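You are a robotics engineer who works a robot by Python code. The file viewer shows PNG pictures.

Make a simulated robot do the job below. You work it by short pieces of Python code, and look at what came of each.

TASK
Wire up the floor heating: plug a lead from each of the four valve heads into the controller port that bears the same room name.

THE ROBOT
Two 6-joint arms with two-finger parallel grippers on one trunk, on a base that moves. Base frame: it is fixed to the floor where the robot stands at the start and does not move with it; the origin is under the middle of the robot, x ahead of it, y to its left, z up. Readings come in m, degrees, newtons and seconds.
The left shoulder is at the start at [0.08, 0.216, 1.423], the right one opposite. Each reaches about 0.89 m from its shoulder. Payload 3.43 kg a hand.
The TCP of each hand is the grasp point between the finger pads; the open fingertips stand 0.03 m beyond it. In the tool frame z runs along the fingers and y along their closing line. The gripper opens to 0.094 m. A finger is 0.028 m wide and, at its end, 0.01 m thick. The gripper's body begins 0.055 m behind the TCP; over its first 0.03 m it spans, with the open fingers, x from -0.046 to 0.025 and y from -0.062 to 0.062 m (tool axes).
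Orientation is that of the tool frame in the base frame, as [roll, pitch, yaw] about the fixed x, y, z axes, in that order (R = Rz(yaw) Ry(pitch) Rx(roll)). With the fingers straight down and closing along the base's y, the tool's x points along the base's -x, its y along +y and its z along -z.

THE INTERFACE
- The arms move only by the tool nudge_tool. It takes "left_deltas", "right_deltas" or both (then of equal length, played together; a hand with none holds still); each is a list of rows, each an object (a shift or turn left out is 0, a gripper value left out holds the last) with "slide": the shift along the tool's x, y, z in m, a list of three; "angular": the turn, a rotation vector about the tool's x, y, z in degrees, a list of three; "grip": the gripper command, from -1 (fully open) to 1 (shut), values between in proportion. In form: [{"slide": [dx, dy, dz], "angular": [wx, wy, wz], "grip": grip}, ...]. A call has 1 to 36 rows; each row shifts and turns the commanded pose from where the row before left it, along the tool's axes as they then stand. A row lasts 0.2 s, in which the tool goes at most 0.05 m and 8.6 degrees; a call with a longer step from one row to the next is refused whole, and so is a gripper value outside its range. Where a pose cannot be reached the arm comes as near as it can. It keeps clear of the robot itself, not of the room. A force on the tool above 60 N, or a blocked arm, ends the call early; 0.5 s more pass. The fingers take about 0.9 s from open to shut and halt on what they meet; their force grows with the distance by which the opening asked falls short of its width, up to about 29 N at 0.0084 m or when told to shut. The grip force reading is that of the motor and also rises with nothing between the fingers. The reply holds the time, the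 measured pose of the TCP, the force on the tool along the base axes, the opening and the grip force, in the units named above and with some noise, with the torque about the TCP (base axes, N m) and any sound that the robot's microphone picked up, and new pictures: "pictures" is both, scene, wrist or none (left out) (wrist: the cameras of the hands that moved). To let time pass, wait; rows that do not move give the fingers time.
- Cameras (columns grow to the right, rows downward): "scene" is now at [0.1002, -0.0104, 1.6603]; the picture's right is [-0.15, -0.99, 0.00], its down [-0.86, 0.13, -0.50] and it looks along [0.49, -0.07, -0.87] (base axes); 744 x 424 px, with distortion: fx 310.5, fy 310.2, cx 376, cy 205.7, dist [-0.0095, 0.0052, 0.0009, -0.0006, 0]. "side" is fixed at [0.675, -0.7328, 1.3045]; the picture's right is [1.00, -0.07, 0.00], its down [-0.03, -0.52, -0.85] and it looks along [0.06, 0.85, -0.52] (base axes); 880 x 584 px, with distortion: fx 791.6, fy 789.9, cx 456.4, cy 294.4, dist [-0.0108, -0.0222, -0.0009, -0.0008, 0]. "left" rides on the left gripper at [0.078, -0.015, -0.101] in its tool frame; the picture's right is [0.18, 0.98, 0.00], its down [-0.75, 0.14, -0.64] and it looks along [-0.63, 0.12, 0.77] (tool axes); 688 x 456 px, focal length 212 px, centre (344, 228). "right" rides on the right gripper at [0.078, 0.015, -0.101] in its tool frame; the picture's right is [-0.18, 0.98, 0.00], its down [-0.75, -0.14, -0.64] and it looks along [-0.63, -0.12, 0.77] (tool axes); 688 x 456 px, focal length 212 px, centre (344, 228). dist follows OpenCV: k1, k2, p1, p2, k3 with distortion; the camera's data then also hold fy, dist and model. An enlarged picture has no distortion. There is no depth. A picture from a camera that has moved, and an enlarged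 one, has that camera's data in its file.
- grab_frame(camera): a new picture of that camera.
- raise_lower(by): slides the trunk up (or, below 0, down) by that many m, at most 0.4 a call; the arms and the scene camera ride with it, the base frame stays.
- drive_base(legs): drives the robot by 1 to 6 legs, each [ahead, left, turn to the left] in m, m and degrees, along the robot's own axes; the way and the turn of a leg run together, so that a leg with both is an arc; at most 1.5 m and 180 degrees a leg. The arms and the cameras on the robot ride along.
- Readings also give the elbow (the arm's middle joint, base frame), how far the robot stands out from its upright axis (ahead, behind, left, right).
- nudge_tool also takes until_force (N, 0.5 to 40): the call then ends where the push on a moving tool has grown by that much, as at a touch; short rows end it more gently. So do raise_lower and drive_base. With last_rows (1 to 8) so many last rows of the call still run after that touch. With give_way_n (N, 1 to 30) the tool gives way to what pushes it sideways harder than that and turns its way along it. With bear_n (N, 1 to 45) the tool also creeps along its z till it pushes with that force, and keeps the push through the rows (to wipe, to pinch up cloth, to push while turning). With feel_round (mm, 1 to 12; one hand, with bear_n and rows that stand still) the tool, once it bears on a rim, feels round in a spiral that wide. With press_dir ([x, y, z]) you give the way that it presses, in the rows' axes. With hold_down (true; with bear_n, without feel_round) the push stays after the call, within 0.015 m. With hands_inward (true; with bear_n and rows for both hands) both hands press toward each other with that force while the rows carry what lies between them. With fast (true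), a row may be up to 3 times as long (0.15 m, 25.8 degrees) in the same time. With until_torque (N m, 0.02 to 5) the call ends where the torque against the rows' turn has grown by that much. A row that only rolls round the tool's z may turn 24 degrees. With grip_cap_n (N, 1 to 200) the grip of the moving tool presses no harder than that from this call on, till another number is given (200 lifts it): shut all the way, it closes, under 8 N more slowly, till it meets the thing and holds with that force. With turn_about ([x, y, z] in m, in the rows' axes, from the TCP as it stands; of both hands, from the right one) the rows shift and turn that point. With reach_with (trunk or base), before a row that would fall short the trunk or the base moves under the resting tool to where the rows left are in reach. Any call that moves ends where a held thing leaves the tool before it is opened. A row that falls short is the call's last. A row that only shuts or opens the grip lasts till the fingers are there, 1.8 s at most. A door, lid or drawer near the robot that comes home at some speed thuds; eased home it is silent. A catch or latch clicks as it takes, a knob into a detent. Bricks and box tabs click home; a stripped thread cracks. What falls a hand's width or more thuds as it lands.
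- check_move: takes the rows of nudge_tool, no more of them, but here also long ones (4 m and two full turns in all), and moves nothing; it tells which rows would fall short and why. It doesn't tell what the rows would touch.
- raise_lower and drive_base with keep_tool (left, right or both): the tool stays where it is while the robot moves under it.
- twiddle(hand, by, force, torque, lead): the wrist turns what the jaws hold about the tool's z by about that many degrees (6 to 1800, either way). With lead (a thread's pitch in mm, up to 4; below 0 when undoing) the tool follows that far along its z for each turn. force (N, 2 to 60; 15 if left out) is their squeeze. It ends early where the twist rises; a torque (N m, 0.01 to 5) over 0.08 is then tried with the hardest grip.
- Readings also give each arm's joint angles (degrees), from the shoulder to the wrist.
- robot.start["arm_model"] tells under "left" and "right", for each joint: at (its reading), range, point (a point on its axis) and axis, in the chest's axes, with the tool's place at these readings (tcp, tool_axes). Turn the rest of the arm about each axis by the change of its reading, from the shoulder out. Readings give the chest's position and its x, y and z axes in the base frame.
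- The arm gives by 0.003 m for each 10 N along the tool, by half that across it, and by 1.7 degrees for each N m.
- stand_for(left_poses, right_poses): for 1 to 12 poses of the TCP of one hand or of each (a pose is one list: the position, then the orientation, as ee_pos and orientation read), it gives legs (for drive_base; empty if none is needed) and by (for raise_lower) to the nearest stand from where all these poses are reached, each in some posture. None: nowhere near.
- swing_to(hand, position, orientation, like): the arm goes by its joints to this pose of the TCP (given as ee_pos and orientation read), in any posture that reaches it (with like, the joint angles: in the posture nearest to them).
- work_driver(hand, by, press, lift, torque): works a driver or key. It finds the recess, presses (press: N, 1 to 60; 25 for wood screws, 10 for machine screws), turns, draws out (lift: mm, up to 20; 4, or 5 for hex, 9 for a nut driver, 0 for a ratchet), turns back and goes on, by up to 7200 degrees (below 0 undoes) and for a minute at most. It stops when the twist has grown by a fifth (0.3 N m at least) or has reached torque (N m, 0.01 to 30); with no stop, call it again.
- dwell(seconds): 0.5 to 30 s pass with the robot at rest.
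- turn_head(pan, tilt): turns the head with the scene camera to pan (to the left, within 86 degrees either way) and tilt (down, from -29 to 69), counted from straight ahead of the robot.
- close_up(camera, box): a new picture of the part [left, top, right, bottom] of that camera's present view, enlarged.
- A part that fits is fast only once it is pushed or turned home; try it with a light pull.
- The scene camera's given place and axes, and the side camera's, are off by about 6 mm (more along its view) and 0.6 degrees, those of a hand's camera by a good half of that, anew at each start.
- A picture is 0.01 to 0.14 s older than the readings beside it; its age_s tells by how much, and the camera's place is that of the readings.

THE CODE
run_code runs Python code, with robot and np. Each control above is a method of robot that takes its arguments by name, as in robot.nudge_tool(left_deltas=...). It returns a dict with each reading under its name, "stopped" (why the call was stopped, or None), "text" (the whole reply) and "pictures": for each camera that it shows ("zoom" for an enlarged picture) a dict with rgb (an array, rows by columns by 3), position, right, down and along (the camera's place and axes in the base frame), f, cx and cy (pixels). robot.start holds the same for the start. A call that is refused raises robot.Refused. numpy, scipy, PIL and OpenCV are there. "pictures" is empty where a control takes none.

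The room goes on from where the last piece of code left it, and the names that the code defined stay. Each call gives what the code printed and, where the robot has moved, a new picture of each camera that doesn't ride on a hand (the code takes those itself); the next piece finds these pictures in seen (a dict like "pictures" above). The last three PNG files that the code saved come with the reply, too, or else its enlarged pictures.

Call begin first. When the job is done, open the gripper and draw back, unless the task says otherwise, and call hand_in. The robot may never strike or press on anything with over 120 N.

Request:
begin()

```text
The code runs in /workdir/runs/start0.
time_s: 0.0
left_ee_pos: [0.4438, 0.1206, 0.9545]
left_orientation: [-179.9, -0.1, -179.9]
left_ft_force: [0.0, -0.7, 0.2]
left_ft_torque: [0.0, 0.07, -0.02]
left_opening: 0.0941
left_grip_force: 0.1
left_joint angles: [-14.4, 5.3, 0.0, 108.5, 0.0, -113.7, 14.5]
left_elbow: [0.1484, 0.1982, 1.064]
right_ee_pos: [0.5178, -0.2371, 0.9716]
right_orientation: [180.0, 0.1, -180.0]
right_ft_force: [-0.3, 0.7, 0.1]
right_ft_torque: [0.0, 0.01, -0.02]
right_opening: 0.094
right_grip_force: 0.1
right_joint angles: [2.8, 15.5, 0.0, 98.2, 0.0, -113.7, -2.8]
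right_elbow: [0.2114, -0.2202, 1.0799]
trunk travel left (down, up): [-0.754, 0.086]
robot x, y, heading: [-0.0016, 0.001, 0.1]
stands out: [0.564, 0.34, 0.309, 0.309]
chest position: [0.0002, 0.0011, 1.4229]
chest axes: [[1.0, 0.0, -0.0002], [0.0, 1.0, 0.0], [0.0002, 0.0, 1.0]]
head pan, tilt: [-8.5, 60.3]
at 0 s; pictures: scene, side
```

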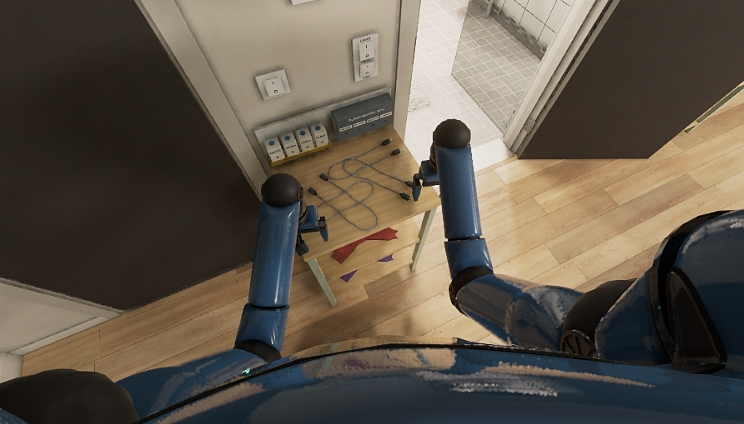

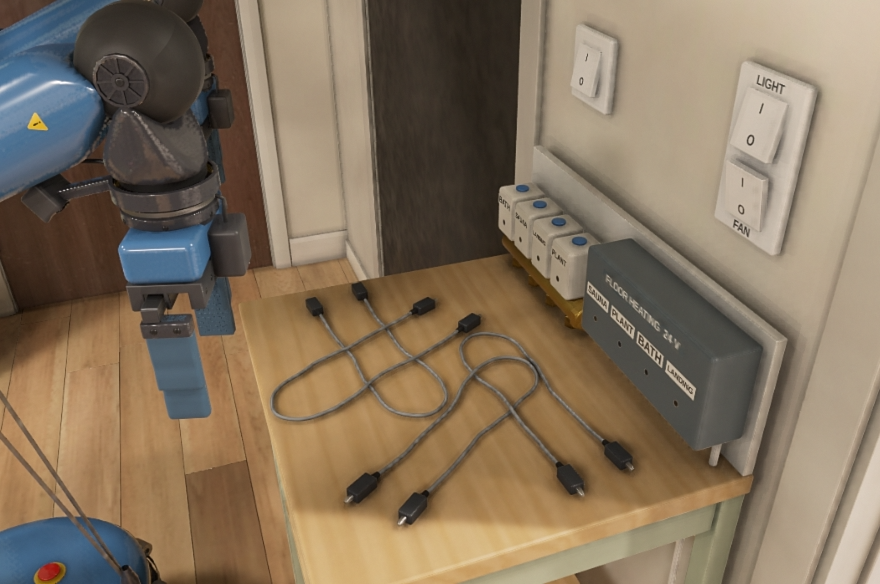

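```python
from PIL import Image
import cv2, json
print(robot.start.keys())
print(json.dumps(robot.start["arm_model"]))
def save(p,name,scale=1):
    im=Image.fromarray(p['rgb'])
    if scale!=1: im=im.resize((int(im.width*scale),int(im.height*scale)),Image.LANCZOS)
    im.save(name)
r=robot.close_up(camera="scene",box=[240,80,440,250]); save(r['pictures']['zoom'],'a.png'); print({k:v for k,v in r['pictures']['zoom'].items() if k!='rgb'}, r['pictures']['zoom']['rgb'].shape)
r=robot.close_up(camera="side",box=[470,150,790,480]); save(r['pictures']['zoom'],'b.png')
r=robot.close_up(camera="side",box=[250,260,660,540]); save(r['pictures']['zoom'],'c.png')
print(r['text'])
```

```text
dict_keys(['stopped', 'text', 'time_s', 'left_ee_pos', 'left_orientation', 'left_ft_force', 'left_ft_torque', 'left_opening', 'left_grip_force', 'left_joint angles', 'left_elbow', 'right_ee_pos', 'right_orientation', 'right_ft_force', 'right_ft_torque', 'right_opening', 'right_grip_force', 'right_joint angles', 'right_elbow', 'trunk travel left (down, up)', 'robot x, y, heading', 'stands out', 'chest position', 'chest axes', 'head pan, tilt', 'pictures', 'arm_model'])
{"left": {"at": [-14.44, 5.28, 0.0, 108.45, 0.05, -113.68, 14.52], "range": [[-107.0, 107.0], [-66.0, 124.0], [0.0, 0.0], [2.0, 147.0], [-164.0, 164.0], [-115.0, 115.0], [-172.0, 172.0]], "point": [[0.0797, 0.2157, 0.1021], [0.0797, 0.2157, 0.0002], [0.0894, 0.2132, -0.108], [0.1477, 0.1982, -0.3573], [0.2523, 0.1712, -0.3502], [0.4437, 0.122, -0.2633], [0.4437, 0.1219, -0.3333]], "axis": [[-0.0002, 0.0, 1.0], [-0.2493, -0.9684, 0.0], [0.0, 0.0, 0.0], [-0.2493, -0.9684, 0.0], [-0.8864, 0.2282, -0.4026], [-0.2497, -0.9683, 0.0007], [-0.0009, 0.001, 1.0]], "slides": [false, false, false, false, false, false, false], "tcp": [0.4439,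 0.1218, -0.4683], "tool_axes": [[-1.0, -0.0012, -0.0009], [-0.0012, 1.0, -0.001], [0.0009, -0.001, -1.0]]}, "right": {"at": [2.8, 15.53, 0.0, 98.17, 0.0, -113.7, -2.8], "range": [[-107.0, 107.0], [-66.0, 124.0], [0.0, 0.0], [2.0, 147.0], [-164.0, 164.0], [-115.0, 115.0], [-172.0, 172.0]], "point": [[0.0797, -0.2156, 0.1021], [0.0797, -0.2156, 0.0002], [0.1088, -0.217, -0.1045], [0.2123, -0.2221, -0.339], [0.3201, -0.2274, -0.332], [0.5176, -0.237, -0.2452], [0.5176, -0.237, -0.3152]], "axis": [[0.0002, 0.0, -1.0], [-0.0489, -0.9988, 0.0], [0.0, 0.0, 0.0], [-0.0489, -0.9988, 0.0], [0.9145, -0.0447, 0.4022], [-0.0489, -0.9988, 0.0001], [0.0002, -0.0001, -1.0]], "slides": [false, false, false, false, false, false, false], "tcp": [0.5176, -0.2371, -0.4502], "tool_axes": [[-1.0, 0.0, -0.0002], [0.0, 1.0, -0.0001], [0.0002, -0.0001, -1.0]]}}
{'position': array([ 0.1002, -0.0104,  1.6603]), 'right': array([-0.147 , -0.9891,  0.    ]), 'down': array([-0.8592,  0.1277, -0.4954]), 'along': array([ 0.4901, -0.0728, -0.8686]), 'f': 770.4, 'cx': 461.4, 'cy': 313.1, 'age_s': 0.021} (423, 744, 3)
2.06 times; it has an f, cx and cy of its own
at 0 s; pictures: a.png, b.png, c.png
```

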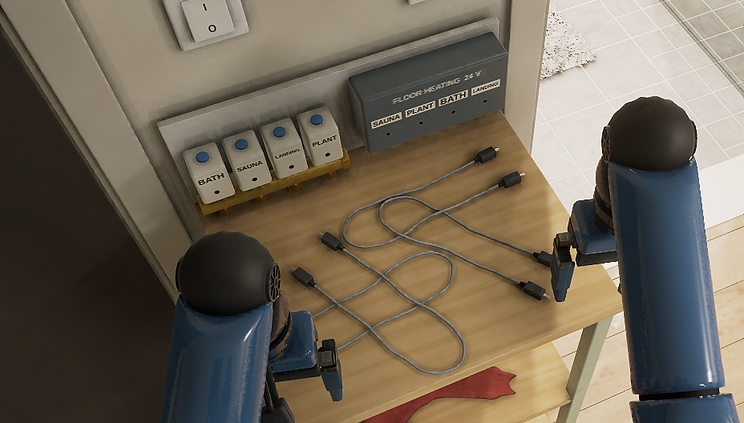

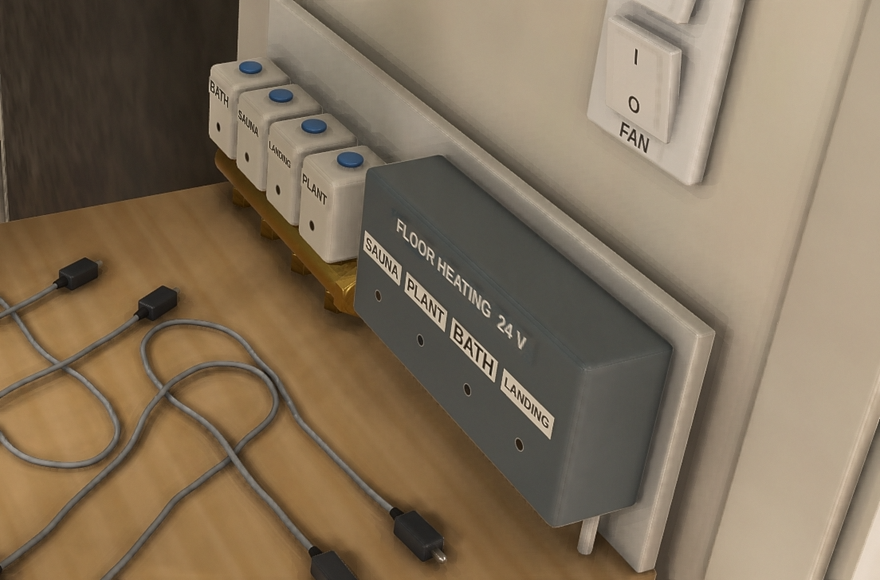

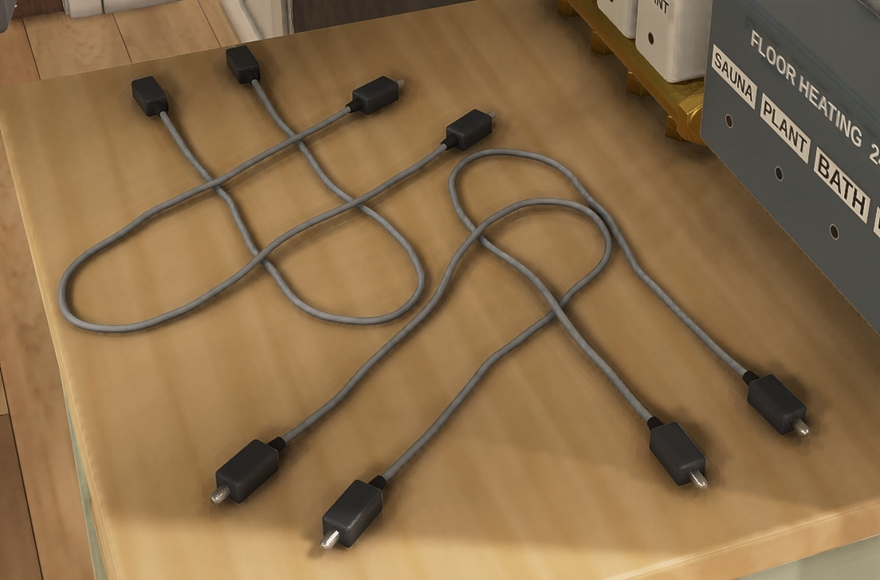

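```python
from scipy.spatial.transform import Rotation as Rot
def ray(p,u,v):
    if 'dist' in p and p['dist'] is not None:
        K=np.array([[p['f'],0,p['cx']],[0,p.get('fy',p['f']),p['cy']],[0,0,1]])
        x,y=cv2.undistortPoints(np.array([[[u,v]]],float),K,np.array(p['dist'],float))[0,0]
    else:
        x=(u-p['cx'])/p['f']; y=(v-p['cy'])/p.get('fy',p['f'])
    d=np.array(p['right'])*x+np.array(p['down'])*y+np.array(p['along'])
    return np.array(p['position'],float),d/np.linalg.norm(d)
def tri(*rays):
    A=np.zeros((3,3));b=np.zeros(3)
    for o,d in rays:
        M=np.eye(3)-np.outer(d,d);A+=M;b+=M@o
    X=np.linalg.solve(A,b)
    return X,[float(np.linalg.norm(np.cross(X-o,d))) for o,d in rays]
def onz(p,u,v,z):
    o,d=ray(p,u,v); return o+d*(z-o[2])/d[2]
def proj(p,X):
    X=np.array(X,float)-np.array(p['position'])
    x=X@np.array(p['right']);y=X@np.array(p['down']);z=X@np.array(p['along'])
    return np.array([p['cx']+p['f']*x/z,p['cy']+p.get('fy',p['f'])*y/z])
def zoom(cam,box,name):
    p=robot.close_up(camera=cam,box=[int(b) for b in box])['pictures']['zoom']; save(p,name); return p
np.set_printoptions(precision=4,suppress=True)
S1=zoom('scene',[255,85,405,175],'a.png')
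S2=zoom('scene',[290,130,430,240],'b.png')
D1=zoom('side',[470,150,790,480],'c.png')
print({k:v for k,v in seen['scene'].items() if k!='rgb'} if 'seen' in globals() and 'scene' in seen else robot.start['pictures']['scene'].keys())
print({k:v for k,v in D1.items() if k!='rgb'})
```

```text
{'position': array([ 0.1002, -0.0104,  1.6603]), 'right': array([-0.147 , -0.9891,  0.    ]), 'down': array([-0.8592,  0.1277, -0.4954]), 'along': array([ 0.4901, -0.0728, -0.8686]), 'f': 310.5, 'cx': 376.0, 'cy': 205.7, 'fy': 310.2, 'dist': array([-0.0095,  0.0052,  0.0009, -0.0006,  0.    ]), 'model': 'radial', 'age_s': 0.021}
{'position': array([ 0.675 , -0.7328,  1.3045]), 'right': array([ 0.9979, -0.065 ,  0.    ]), 'down': array([-0.0338, -0.5187, -0.8543]), 'along': array([ 0.0556,  0.8525, -0.5198]), 'f': 1382.9, 'cx': 135.1, 'cy': 253.3, 'age_s': 0.028}
at 0 s; pictures: a.png, b.png, c.png
```

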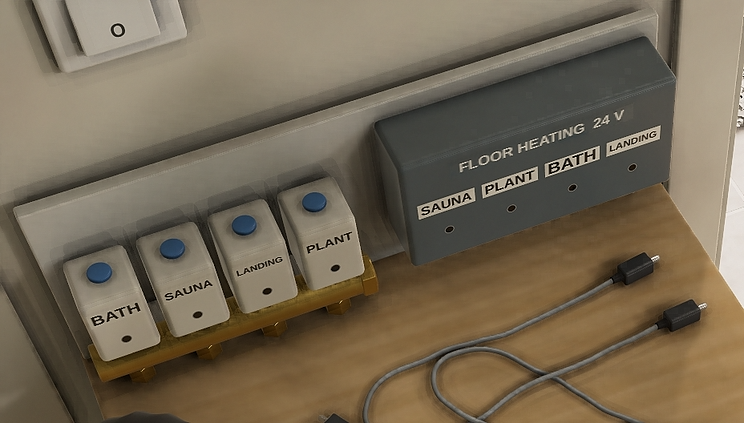

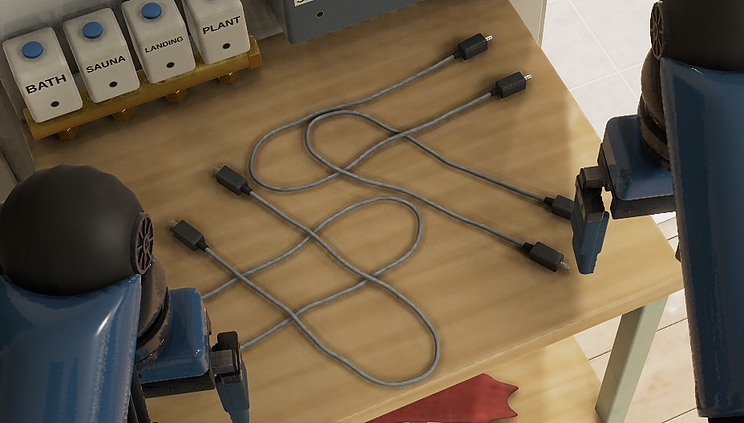

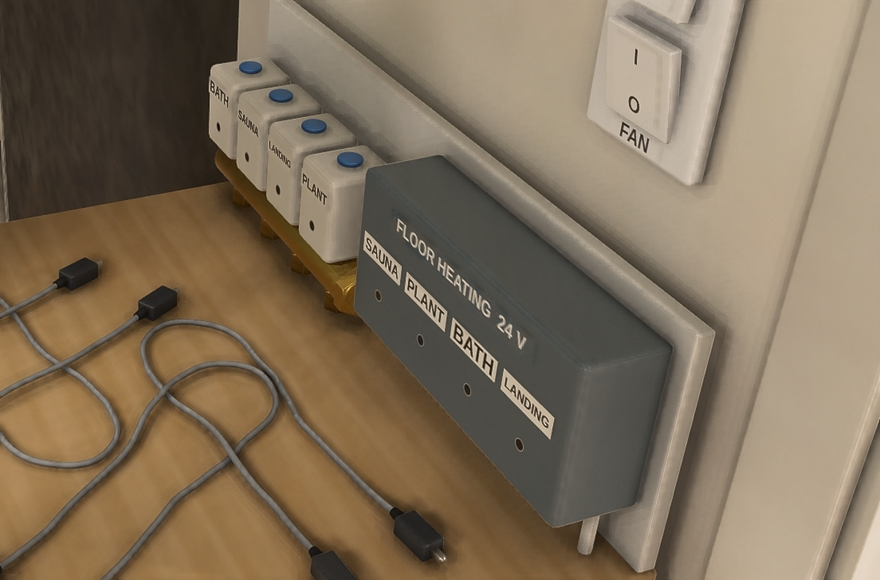

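```python
D2=zoom('side',[250,260,660,540],'c.png')
hs=[(126,339),(197,315),(267,291),(334,268),(449,229),(511,208),(572,187),(632,167)]
hd=[(218,127),(247,157),(278,189),(312,226),(378,296),(420,340),(467,389),(519,444)]
H0=[]
for a,b in zip(hs,hd):
    X,e=tri(ray(S1,*a),ray(D1,*b)); H0.append(X); print(X,np.round(e,4))
H0=np.array(H0)
ps=[(472,46),(511,85),(546,257),(232,180),(188,235)]
pd=[(777,402),(677,452),(247,468),(468,129),(376,94)]
for a,b in zip(ps,pd):
    X,e=tri(ray(S2,*a),ray(D2,*b)); print(X,np.round(e,4))
for a,b in [((491,37),(805,432)),((531,76),(703,485)),((568,268),(215,498))]:
    X,e=tri(ray(S2,*a),ray(D2,*b)); print('tip',X,np.round(e,4))
d=H0[3]-H0[0];print(np.degrees(np.arctan2(d[1],d[0])));d=H0[7]-H0[4];print(np.degrees(np.arctan2(d[1],d[0])))
```

```text
[0.8013 0.2207 0.8345] [0.0002 0.0002]
[0.8168 0.1701 0.834 ] [0. 0.]
[0.8318 0.1189 0.8343] [0.0002 0.0002]
[0.8477 0.0689 0.8327] [0.0002 0.0002]
[ 0.8738 -0.0194  0.8324] [0.0001 0.0001]
[ 0.8884 -0.0684  0.8322] [0. 0.]
[ 0.9033 -0.1176  0.832 ] [0.0001 0.0001]
[ 0.9181 -0.1669  0.8314] [0.0002 0.0002]
[ 0.8718 -0.1632  0.7666] [0.0001 0.0001]
[ 0.8183 -0.1923  0.7663] [0.0003 0.0003]
[ 0.6228 -0.1887  0.7664] [0.0015 0.0015]
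[0.7439 0.0784 0.7694] [0.0009 0.0009]
[0.6902 0.1206 0.7698] [0.0008 0.0008]
tip [ 0.8802 -0.1836  0.7665] [0.0003 0.0003]
tip [ 0.8262 -0.2133  0.7663] [0.0004 0.0004]
tip [ 0.6092 -0.2057  0.7658] [0.0015 0.0015]
-72.99361543354172
-73.26933161651483
at 0 s; pictures: c.png
```

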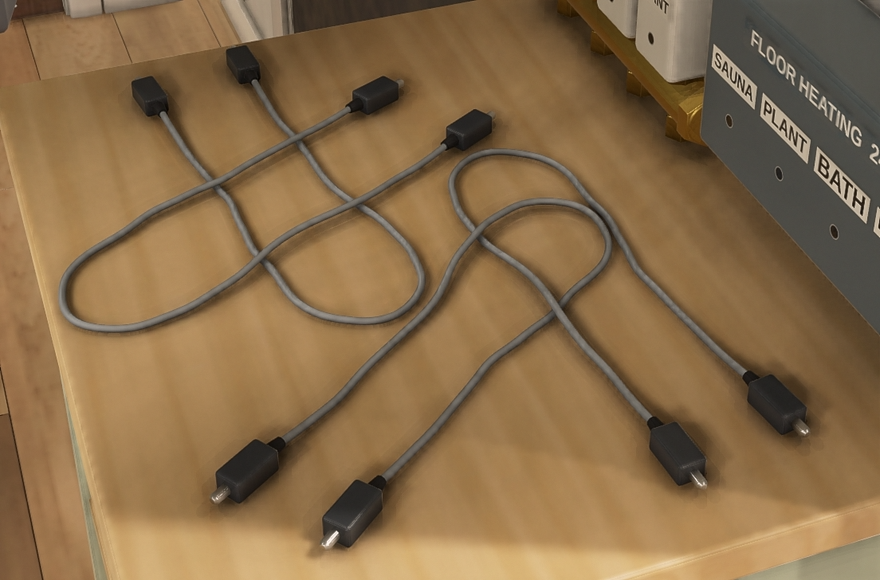

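```python
sd=robot.grab_frame(camera='side')['pictures']['side']
sc=robot.grab_frame(camera='scene')['pictures']['scene']
yawW=16.85
nW=np.array([np.cos(np.radians(yawW)),np.sin(np.radians(yawW)),0]); tW=np.array([-nW[1],nW[0],0]); up=np.array([0,0,1.])
O=H0.mean(0); O[2]=0
def W(X): X=np.array(X)-O; return np.array([X@nW,X@tW,X[2]])
def B(w): return O+w[0]*nW+w[1]*tW+w[2]*up
for h in H0: print(W(h))
for nm,uv in dict(tl=(233,303),front=(305,583),backr=(752,490),backl=(505,254)).items(): print(nm,W(onz(sd,*uv,0.76)))
print('robot',W([0,0,0]))
for uv in [(777,402),(677,452),(352,513),(247,468),(468,129),(376,94),(243,64),(150,95)]: print(W(onz(D2,*uv,0.767)))
print('ctrl top corners',W(tri(ray(S1,677,80),ray(D1,584,368))[0]),W(tri(ray(S1,640,38),ray(D1,672,345))[0]))
print('board top',W(tri(ray(S1,656,12),ray(D1,700,335))[0]))
L=robot.grab_frame(camera='left')['pictures']['left']; save(L,'a.png',1.5)
R=robot.grab_frame(camera='right')['pictures']['right']; save(R,'b.png',1.5)
zoom('side',[0,0,330,440],'c.png');
```

```text
[0.0001 0.2036 0.8345]
[0.0003 0.1507 0.834 ]
[-0.0001  0.0973  0.8343]
[0.0006 0.0449 0.8327]
[-0.     -0.0472  0.8324]
[-0.0003 -0.0983  0.8322]
[-0.0002 -0.1498  0.832 ]
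[-0.0004 -0.2012  0.8314]
tl [-0.3621  0.2472  0.76  ]
front [-0.3618 -0.2221  0.76  ]
backr [ 0.0535 -0.2658  0.76  ]
backl [0.0228 0.2461 0.76  ]
robot [-0.8307  0.2247  0.    ]
[-0.044  -0.1846  0.767 ]
[-0.104  -0.1974  0.767 ]
[-0.2548 -0.1805  0.767 ]
[-0.2909 -0.138   0.767 ]
[-0.0957  0.0867  0.767 ]
[-0.1347  0.1435  0.767 ]
[-0.2027  0.2075  0.767 ]
[-0.266   0.1915  0.767 ]
ctrl top corners [ 0.0002 -0.2363  0.9047] [ 0.0556 -0.2331  0.9023]
board top [ 0.0578 -0.2474  0.9181]
at 0 s; pictures: a.png, b.png, c.png
```

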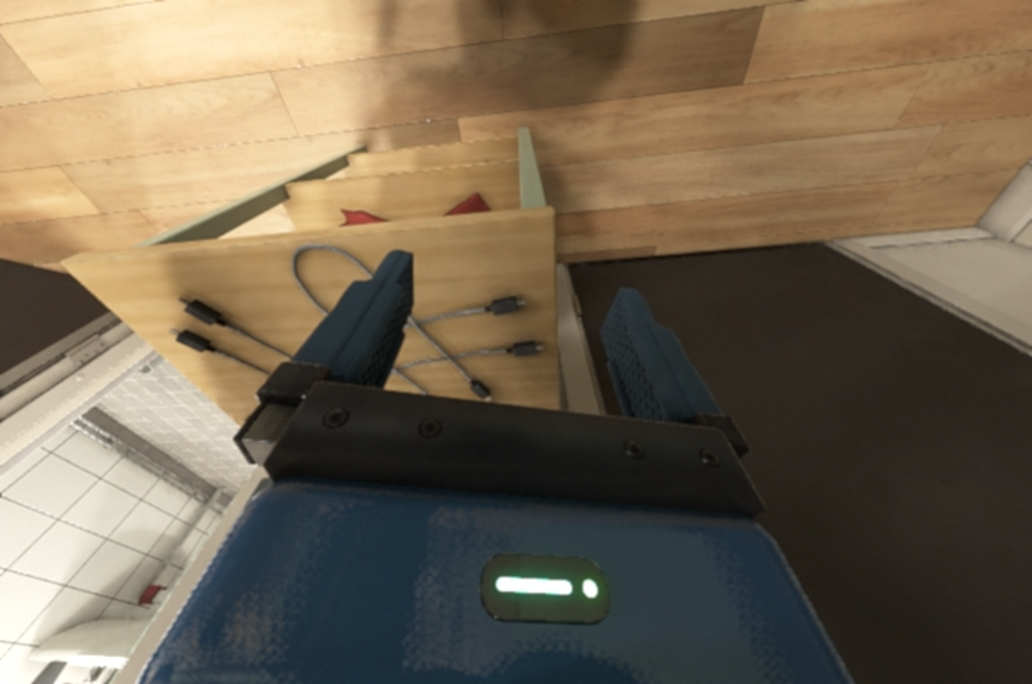

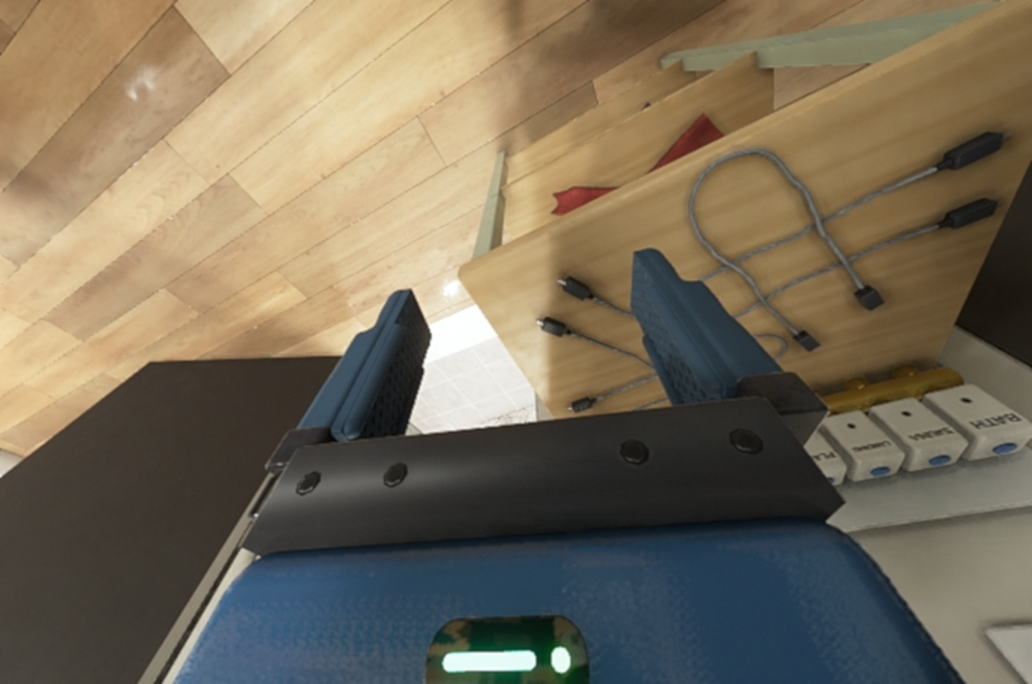

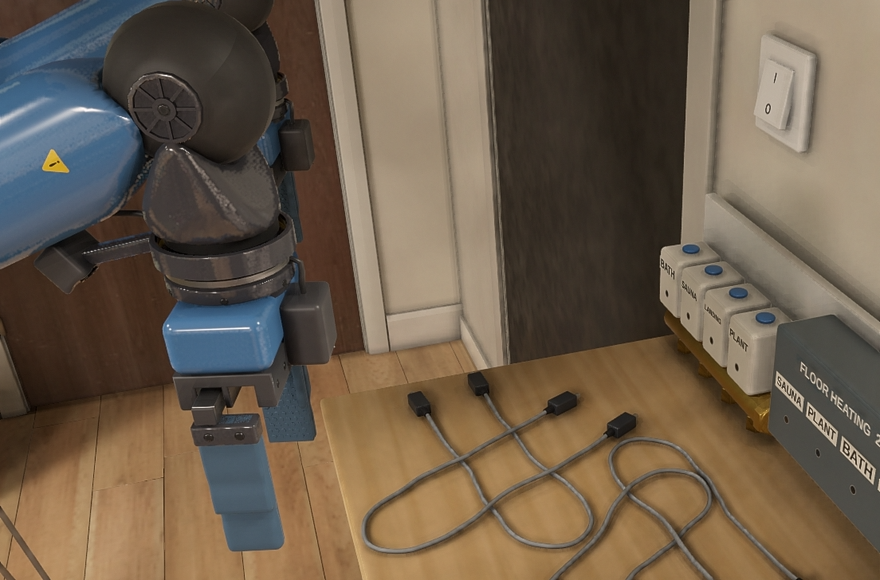

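```python
from scipy.optimize import least_squares
AM=robot.start['arm_model']
def fk(hand,q,chest_p,chest_R):
    m=AM[hand]; R=np.eye(3); t=np.zeros(3)
    for i in range(7):
        a=np.array(m['axis'][i]); 
        if np.linalg.norm(a)<.5: continue
        a=a/np.linalg.norm(a); p=np.array(m['point'][i])
        Ri=Rot.from_rotvec(a*np.radians(q[i]-m['at'][i])).as_matrix()
        t=t+R@(p-Ri@p); R=R@Ri
    P=R@np.array(m['tcp'])+t; RR=R@np.array(m['tool_axes']).T
    return chest_p+chest_R@P, chest_R@RR
def ik(hand,P,R,chest_p,chest_R,q0=None):
    m=AM[hand]; idx=[0,1,3,4,5,6]; rg=np.array(m['range'])[idx]
    best=None
    for r7 in ([0,-100,100] if q0 is None else [None]):
        q=np.array(m['at'] if q0 is None else q0,float)
        if r7 is not None: q[6]=r7; q[5]=-90; q[3]=80
        def f(x):
            qq=q.copy(); qq[idx]=x; p,r=fk(hand,qq,chest_p,chest_R)
            return np.r_[(p-P)*10,Rot.from_matrix(r@R.T).as_rotvec()]
        s=least_squares(f,np.clip(q[idx],rg[:,0]+.1,rg[:,1]-.1),bounds=(rg[:,0],rg[:,1]))
        if best is None or s.cost<best[1]-1e-9:
            qq=q.copy(); qq[idx]=s.x; best=(qq,s.cost)
        if best[1]<1e-8: break
    return best[0],np.sqrt(2*best[1])
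R0=np.diag([-1.,1,-1])
def Rz(a): return Rot.from_euler('z',a,degrees=True).as_matrix()
def Ry(a): return Rot.from_euler('y',a,degrees=True).as_matrix()
def Rx(a): return Rot.from_euler('x',a,degrees=True).as_matrix()
def toolR(yaw_rel,tilt=15,lean=0): return Rz(yawW+yaw_rel)@Rx(lean)@Ry(-tilt)@R0
print(toolR(-yawW))
tg=dict(A1=(-.044,-.185,.79,-85),A2=(-.104,-.197,.79,-85),B1=(-.291,-.138,.79,-145),B2=(-.255,-.18,.79,-145),C1=(-.096,.087,.79,33),C2=(-.135,.1435,.79,33),D1=(-.203,.2075,.79,88),D2=(-.266,.19,.79,88))
for i,h in enumerate(H0): tg['h%d'%i]=(-.025,W(h)[1],.855,0)
for bn,z in [(-.75,1.27)]:
    cp=B([bn,0,z]); cR=Rz(yawW)
    for k,v in tg.items():
        s=k
        for hand in ('left','right'):
            q,e=ik(hand,B(v[:3]),toolR(v[3]),cp,cR)
            s+='  %s %s %.3f'%(hand[0],np.round(q).astype(int),e)
        print(s)
zoom('side',[440,320,570,430],'a.png');
zoom('side',[300,290,460,420],'b.png');
zoom('side',[540,425,650,505],'c.png');
```

```text
[[-0.9659  0.      0.2588]
 [ 0.      1.      0.    ]
 [-0.2588  0.     -0.9659]]
A1  l [-30  59   0  12  13 -43 -59] 0.451  r [ -8  60   0  12 -16 -73  97] 0.018
A2  l [-33  60   0  12  13 -53 -57] 0.210  r [ -7  37   0  57 -15 -95  91] 0.000
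B1  l [ -37   30    0   69   15 -103 -105] 0.000  r [ -15   10    0   99   -6 -115  157] 0.149
B2  l [ -39   42    0   48   14  -94 -106] 0.000  r [  -8   15    0   91   -8 -115  150] 0.098
C1  l [-17  34   0  62 -11 -86  49] 0.000  r [-27  45   0  43   2 -73  -6] 0.000
C2  l [-12  24   0  78 -10 -92  43] 0.000  r [-34  43   0  46   0 -74   1] 0.000
D1  l [  -8   19    0   86  -16 -106   91] 0.000  r [-38  44   0  44  12 -79 -51] 0.000
D2  l [ -11   10    0   99  -16 -111   94] 0.000  r [-41  30   0  68  11 -88 -46] 0.000
h0  l [ -1  43   0  58   0 -86   1] 0.000  r [-35  64   0  12  -9 -47  38] 0.394
h1  l [ -6  44   0  57  -2 -85   6] 0.000  r [-31  65   0  12  -8 -54  34] 0.237
h2  l [-11  45   0  53  -3 -84  11] 0.000  r [-28  65   0  12  -8 -60  30] 0.103
h3  l [-16  49   0  47  -4 -81  16] 0.000  r [-24  62   0  20  -6 -68  25] 0.000
h4  l [-24  63   0  18  -7 -67  26] 0.000  r [-16  49   0  47  -4 -81  16] 0.000
h5  l [-28  65   0  12  -8 -60  30] 0.104  r [-11  45   0  53  -3 -84  11] 0.000
h6  l [-31  65   0  12  -8 -54  34] 0.233  r [ -6  44   0  57  -2 -85   6] 0.000
h7  l [-35  64   0  12  -9 -47  37] 0.386  r [ -1  43   0  58   0 -86   1] 0.000
at 0 s; pictures: a.png, b.png, c.png
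```

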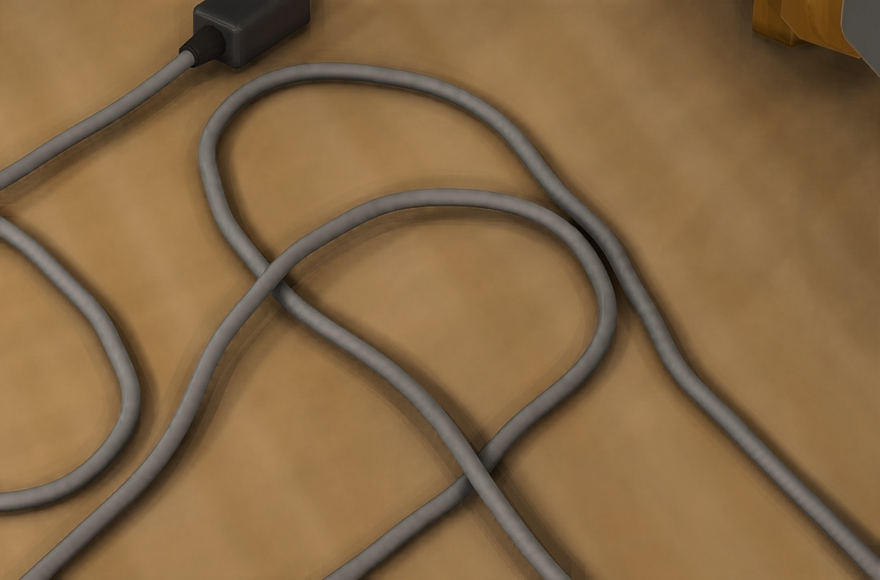

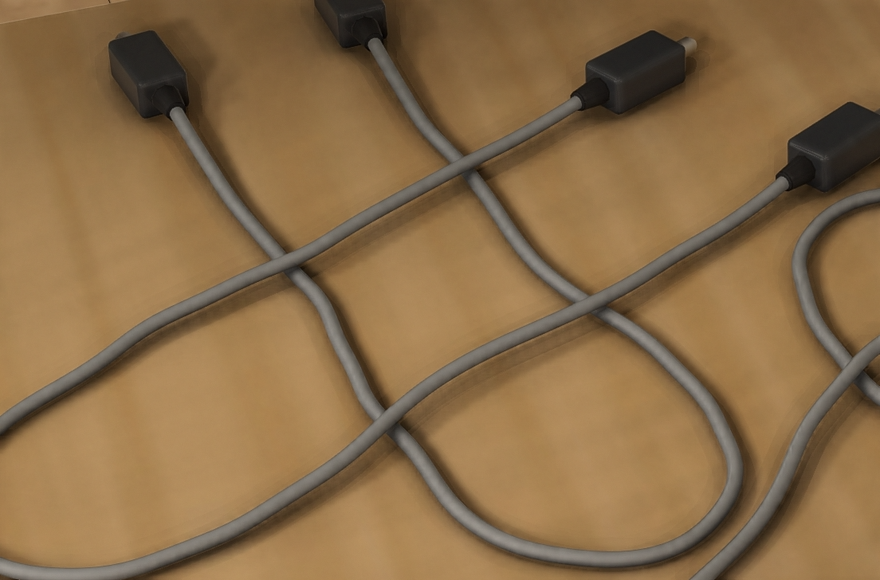

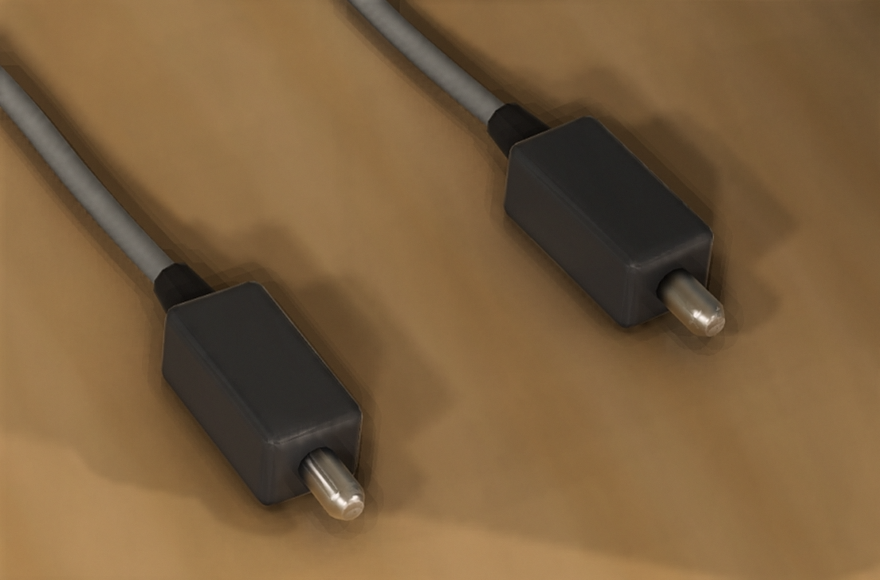

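```python
paths=dict(A=[(745,372),(690,320),(640,272),(610,225),(560,168),(510,152),(470,158),(452,185),(462,220),(490,247),(530,277),(570,325),(650,418)],
B=[(285,438),(335,400),(365,365),(430,305),(460,252),(500,212),(550,200),(595,215),(608,250),(585,285),(545,322),(490,362),(450,410),(385,475)],
C=[(350,108),(290,143),(220,183),(150,213),(85,260),(62,300),(80,325),(130,328),(200,298),(270,250),(350,207),(400,175),(445,147)],
D=[(165,118),(200,168),(230,200),(255,255),(300,303),(360,322),(410,305),(421,270),(395,232),(335,187),(300,143),(257,85)])
for k,v in paths.items():
    P=np.array([onz(D2,*uv,0.762) for uv in v]); print(k,np.linalg.norm(np.diff(P,axis=0),axis=1).sum())
Z=robot.close_up(camera='side',box=[540,425,650,505])['pictures']['zoom']
c=[onz(Z,*uv,0.773) for uv in [(165,305),(258,281),(363,412),(270,445)]]
print([np.linalg.norm(c[i]-c[(i+1)%4]) for i in range(4)])
tgt=B([-0.75,0,0]); print(tgt)
x,y,h=robot.start['robot x, y, heading']
d=Rz(-h)@(tgt-np.array([x,y,0]))
r=robot.drive_base(legs=[[0.0,float(d[1]),0.0],[0,0,float(yawW-h)]]); print(r['text'])
```

```text
A 0.49500793345490335
B 0.5037924265633345
C 0.5185140264705022
D 0.5107676390694915
[np.float64(0.013592810832869909), np.float64(0.026264709725645336), np.float64(0.0140085409051), np.float64(0.027539512470334097)]
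[ 0.1423 -0.1916  0.    ]
time_s: 2.9
left_ee_pos: [0.3915, 0.0509, 0.9542]
left_orientation: [-179.9, 0.0, -163.2]
left_ft_force: [0.9, -0.1, -0.2]
left_ft_torque: [0.04, -0.04, -0.01]
left_opening: 0.0941
left_grip_force: 0.1
left_joint angles: [-14.4, 5.3, 0.0, 108.5, 0.1, -113.7, 14.5]
left_elbow: [0.088, 0.0412, 1.0648]
right_ee_pos: [0.5643, -0.2721, 0.971]
right_orientation: [179.9, 0.0, -163.3]
right_ft_force: [0.0, 0.4, 0.7]
right_ft_torque: [0.04, -0.02, -0.01]
right_opening: 0.094
right_grip_force: 0.1
right_joint angles: [2.8, 15.5, 0.0, 98.1, 0.0, -113.7, -2.8]
right_elbow: [0.2661, -0.343, 1.0813]
trunk travel left (down, up): [-0.754, 0.086]
robot x, y, heading: [0.0006, -0.1883, 16.7]
stands out: [0.564, 0.367, 0.344, 0.343]
chest position: [0.0017, -0.1944, 1.4223]
chest axes: [[0.9578, 0.2873, -0.0001], [-0.2873, 0.9578, 0.0014], [0.0005, -0.0013, 1.0]]
head pan, tilt: [-8.5, 60.3]
at 3 s; pictures: scene, side, 017_zoom.png
```

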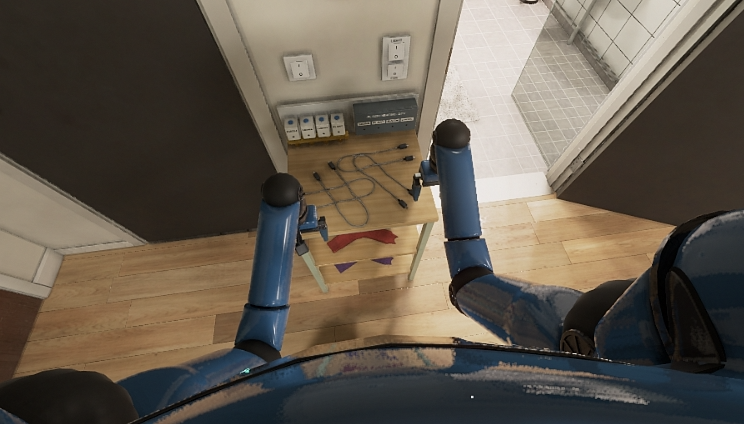

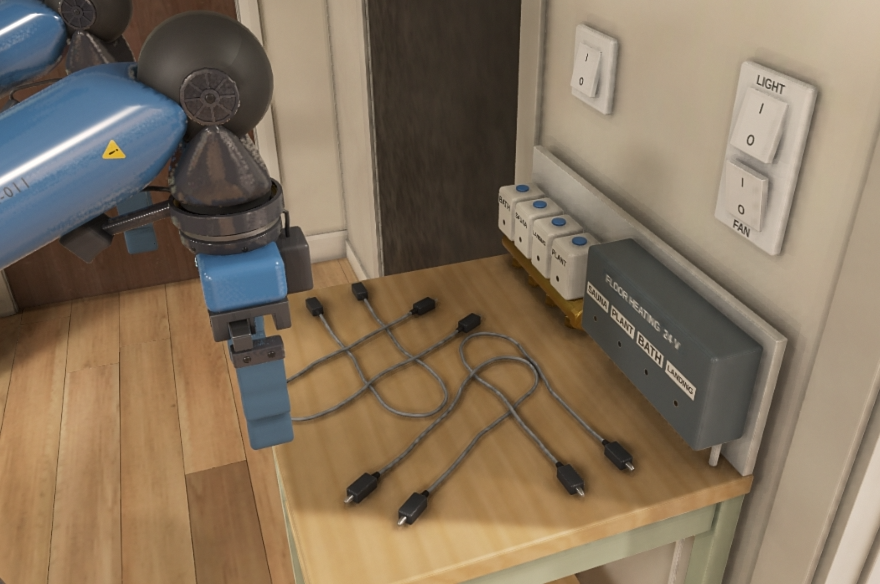

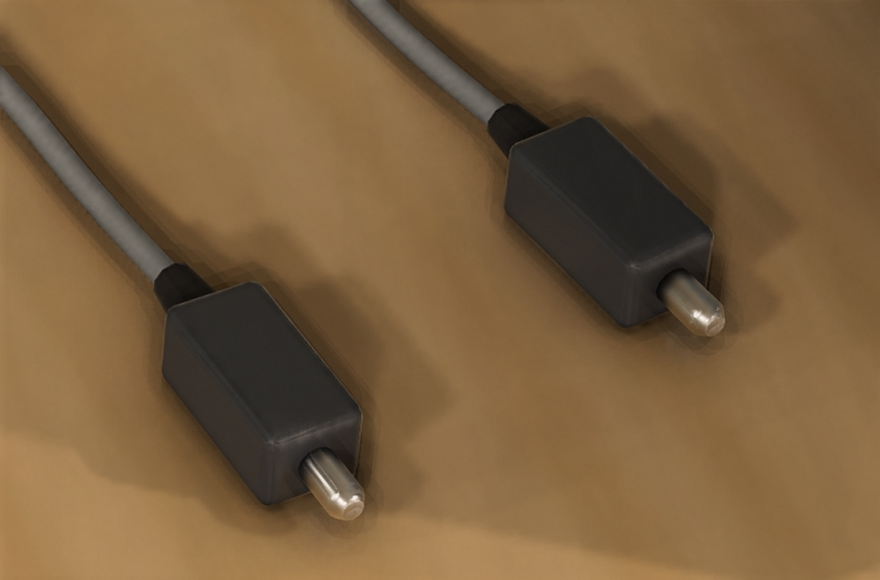

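```python
last=r
def rec(r):
    global last; last=r; return r
x,y,h=r['robot x, y, heading']
tgt=B([-0.765,0,0]); d=Rz(-h)@(tgt-np.array([x,y,0]))
r=rec(robot.drive_base(legs=[[float(d[0]),float(d[1]),0.0]])); print(r['stopped'],r['robot x, y, heading'])
r=rec(robot.raise_lower(by=-0.19,keep_tool='both')); print(r['text'])
def pose(hand,r=None):
    r=r or last
    return np.array(r[hand+'_ee_pos'],float),Rot.from_euler('xyz',r[hand+'_orientation'],degrees=True).as_matrix()
def rows_to(P0,R0_,P1,R1,step=0.02,astep=6,grip=None,nmin=1):
    rv=Rot.from_matrix(R0_.T@R1).as_rotvec()
    n=max(nmin,int(np.ceil(np.linalg.norm(P1-P0)/step)),int(np.ceil(np.degrees(np.linalg.norm(rv))/astep)))
    rows=[];R=R0_.copy()
    for i in range(n):
        row=dict(slide=[float(v) for v in R.T@(P1-P0)/n],angular=[float(v) for v in np.degrees(rv)/n])
        if grip is not None: row['grip']=float(grip)
        rows.append(row); R=R@Rot.from_rotvec(rv/n).as_matrix()
    return rows
def brief(hand,r=None):
    r=r or last; P,R=pose(hand,r); 
    e=Rot.from_matrix(Rz(-yawW)@R@R0.T).as_euler('xyz',degrees=True)
    F=np.array(r[hand+'_ft_force']); F=np.array([F@nW,F@tW,F[2]])
    print(hand,'W',W(P),'rpy',np.round(e,1),'F',np.round(F,1),'open',r[hand+'_opening'],'gf',r[hand+'_grip_force'],'stop',r['stopped'])
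def go(hand,P,R=None,step=0.02,astep=6,grip=None,show=True,**kw):
    P0,Rc=pose(hand); R=Rc if R is None else R
    rows=rows_to(P0,Rc,np.array(P,float),R,step,astep,grip)
    for i in range(0,len(rows),36):
        r=rec(robot.nudge_tool(**{hand+'_deltas':rows[i:i+36]},**kw))
        if r['stopped']: break
    if show: brief(hand)
    return r
def chk(hand,P,R):
    P0,Rc=pose(hand); rows=rows_to(P0,Rc,np.array(P,float),R,0.04,8)
    print(robot.check_move(**{hand+'_deltas':rows})['text'])
def gcmd(op): return float(np.clip(1-2*op/0.094,-1,1))
def grip(hand,op,**kw):
    r=rec(robot.nudge_tool(**{hand+'_deltas':[dict(grip=gcmd(op))]},**kw)); brief(hand); return r
r=rec(robot.turn_head(pan=0,tilt=48))
brief('left');brief('right')
```

```text
None [0.1286, -0.2009, 16.7]
time_s: 5.3
left_ee_pos: [0.5186, 0.0451, 0.9542]
left_orientation: [-179.9, 0.1, -163.1]
left_ft_force: [0.2, 0.7, -0.3]
left_ft_torque: [0.02, 0.02, 0.02]
left_opening: 0.0941
left_grip_force: 0.1
left_joint angles: [-14.4, 5.7, 0.0, 109.4, 0.1, -115.1, 14.5]
left_elbow: [0.2149, 0.0314, 1.0563]
left hand out of reach, approached as far as the arm can: row 1
right_ee_pos: [0.6922, -0.2775, 0.9727]
right_orientation: [-180.0, 0.0, -163.3]
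right_ft_force: [0.0, 0.2, 0.3]
right_ft_torque: [-0.01, 0.02, 0.02]
right_opening: 0.094
right_grip_force: 0.0
right_joint angles: [2.8, 15.9, 0.0, 99.1, 0.0, -115.0, -2.8]
right_elbow: [0.4008, -0.3512, 1.0774]
trunk travel left (down, up): [-0.747, 0.093]
robot x, y, heading: [0.1281, -0.2007, 16.7]
stands out: [0.564, 0.397, 0.337, 0.318]
chest position: [0.1281, -0.199, 1.4156]
chest axes: [[0.9574, 0.2888, 0.0004], [-0.2888, 0.9574, -0.0003], [-0.0004, 0.0002, 1.0]]
head pan, tilt: [-8.5, 60.3]
left W [-0.3206  0.1178  0.9546] rpy [-0.1  0.   0. ] F [-0.3 -0.3 -0.1] open 0.0941 gf 0.0 stop None
right W [-0.2457 -0.2424  0.972 ] rpy [-0.   0.  -0.2] F [ 0.7  0.2 -0.6] open 0.094 gf 0.0 stop None
at 6 s; pictures: scene, side
```

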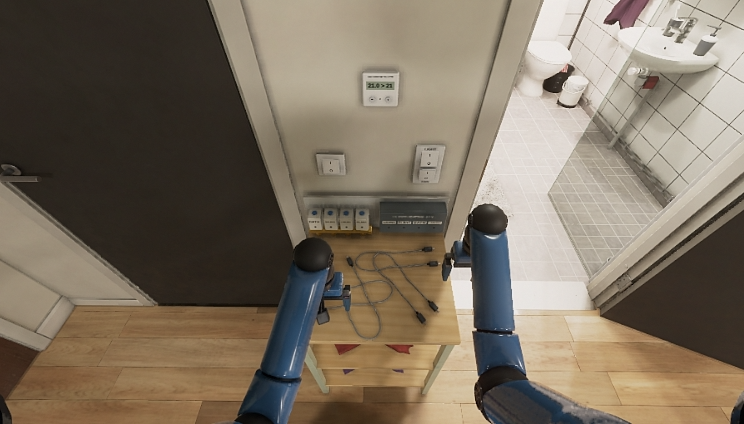

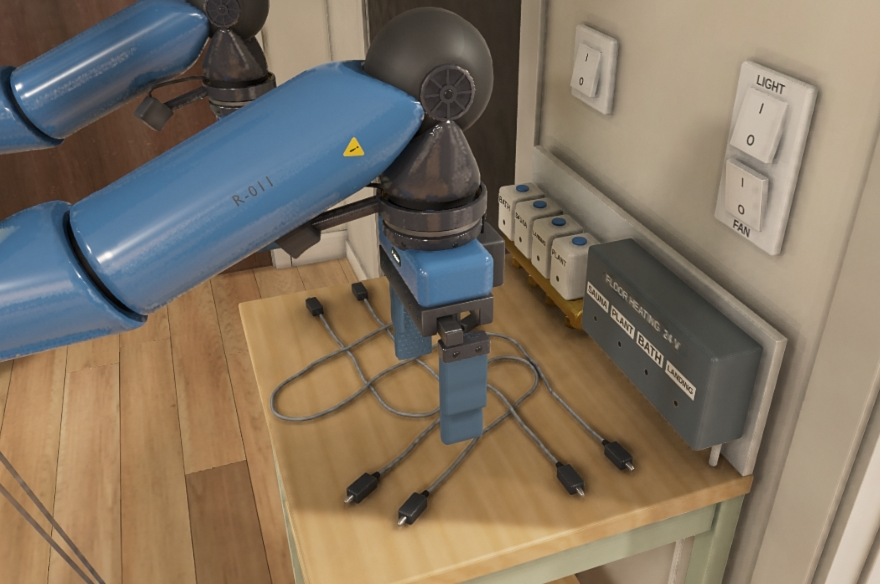

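```python
def chest(): return np.array(last['chest position']),np.array(last['chest axes']).T
def ikq(hand,P,R,dz=0):
    cp,cR=chest(); q,e=ik(hand,np.array(P,float),R,cp+[0,0,dz],cR); return np.round(q).astype(int),round(e,3)
for hand,t in (('left',0.2),('right',-0.24)):
    print(ikq(hand,B([-0.22,t,1.07]),toolR(0,30))); chk(hand,B([-0.22,t,1.07]),toolR(0,30))
```

```text
(array([  -2,   10,    0,  121,   -1, -101,    1]), np.float64(0.0))
every row is in reach
(array([   3,   10,    0,  121,    2, -101,   -2]), np.float64(0.0))
every row is in reach
at 6 s; pictures: scene, side
```

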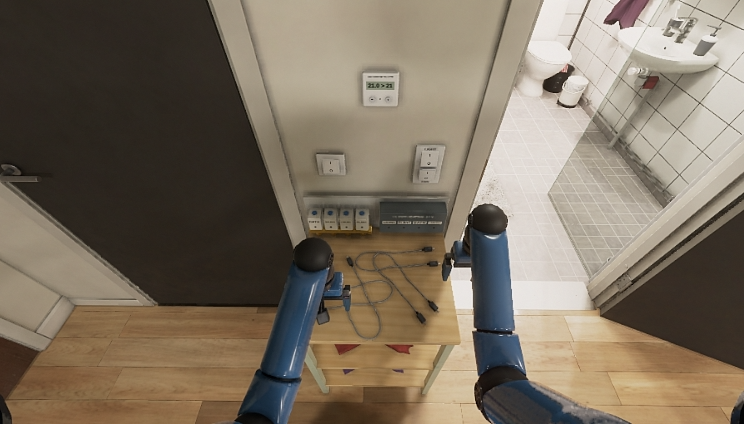

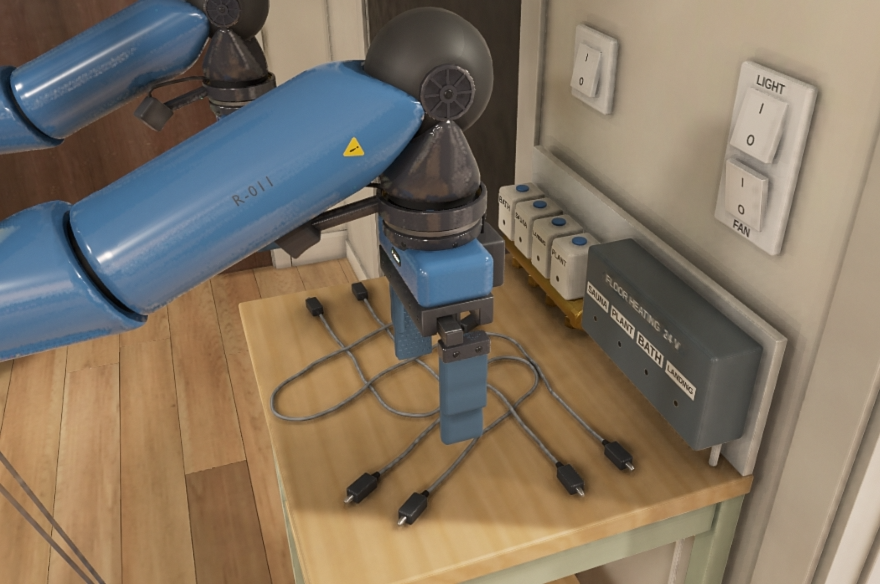

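```python
for hand,t in (('left',0.2),('right',-0.2)):
    go(hand,B([-0.22,t,1.07]),toolR(0,30))
r=rec(robot.raise_lower(by=-0.17)); print(r['chest position'],r['stopped']); brief('left');brief('right')
r=rec(robot.turn_head(pan=0,tilt=44))
L=robot.grab_frame(camera='left')['pictures']['left']; save(L,'a.png',1.5)
R=robot.grab_frame(camera='right')['pictures']['right']; save(R,'b.png',1.5)
```

```text
left W [-0.2212  0.1995  1.07  ] rpy [ -0.1 -30.1  -0.2] F [-0.2 -0.  -0.3] open 0.0941 gf 0.0 stop None
right W [-0.2238 -0.1997  1.0691] rpy [ -0.1 -29.9   0.3] F [0.7 0.4 0. ] open 0.094 gf 0.1 stop None
[0.1288, -0.1997, 1.2467] None
left W [-0.221   0.1993  0.8994] rpy [ -0.1 -30.1  -0.2] F [ 0.4 -0.2  0. ] open 0.0941 gf 0.0 stop None
right W [-0.222  -0.1996  0.9   ] rpy [ -0.1 -29.8   0.3] F [0.6 0.  0.3] open 0.094 gf 0.0 stop None
at 14 s; pictures: scene, side, a.png, b.png
```

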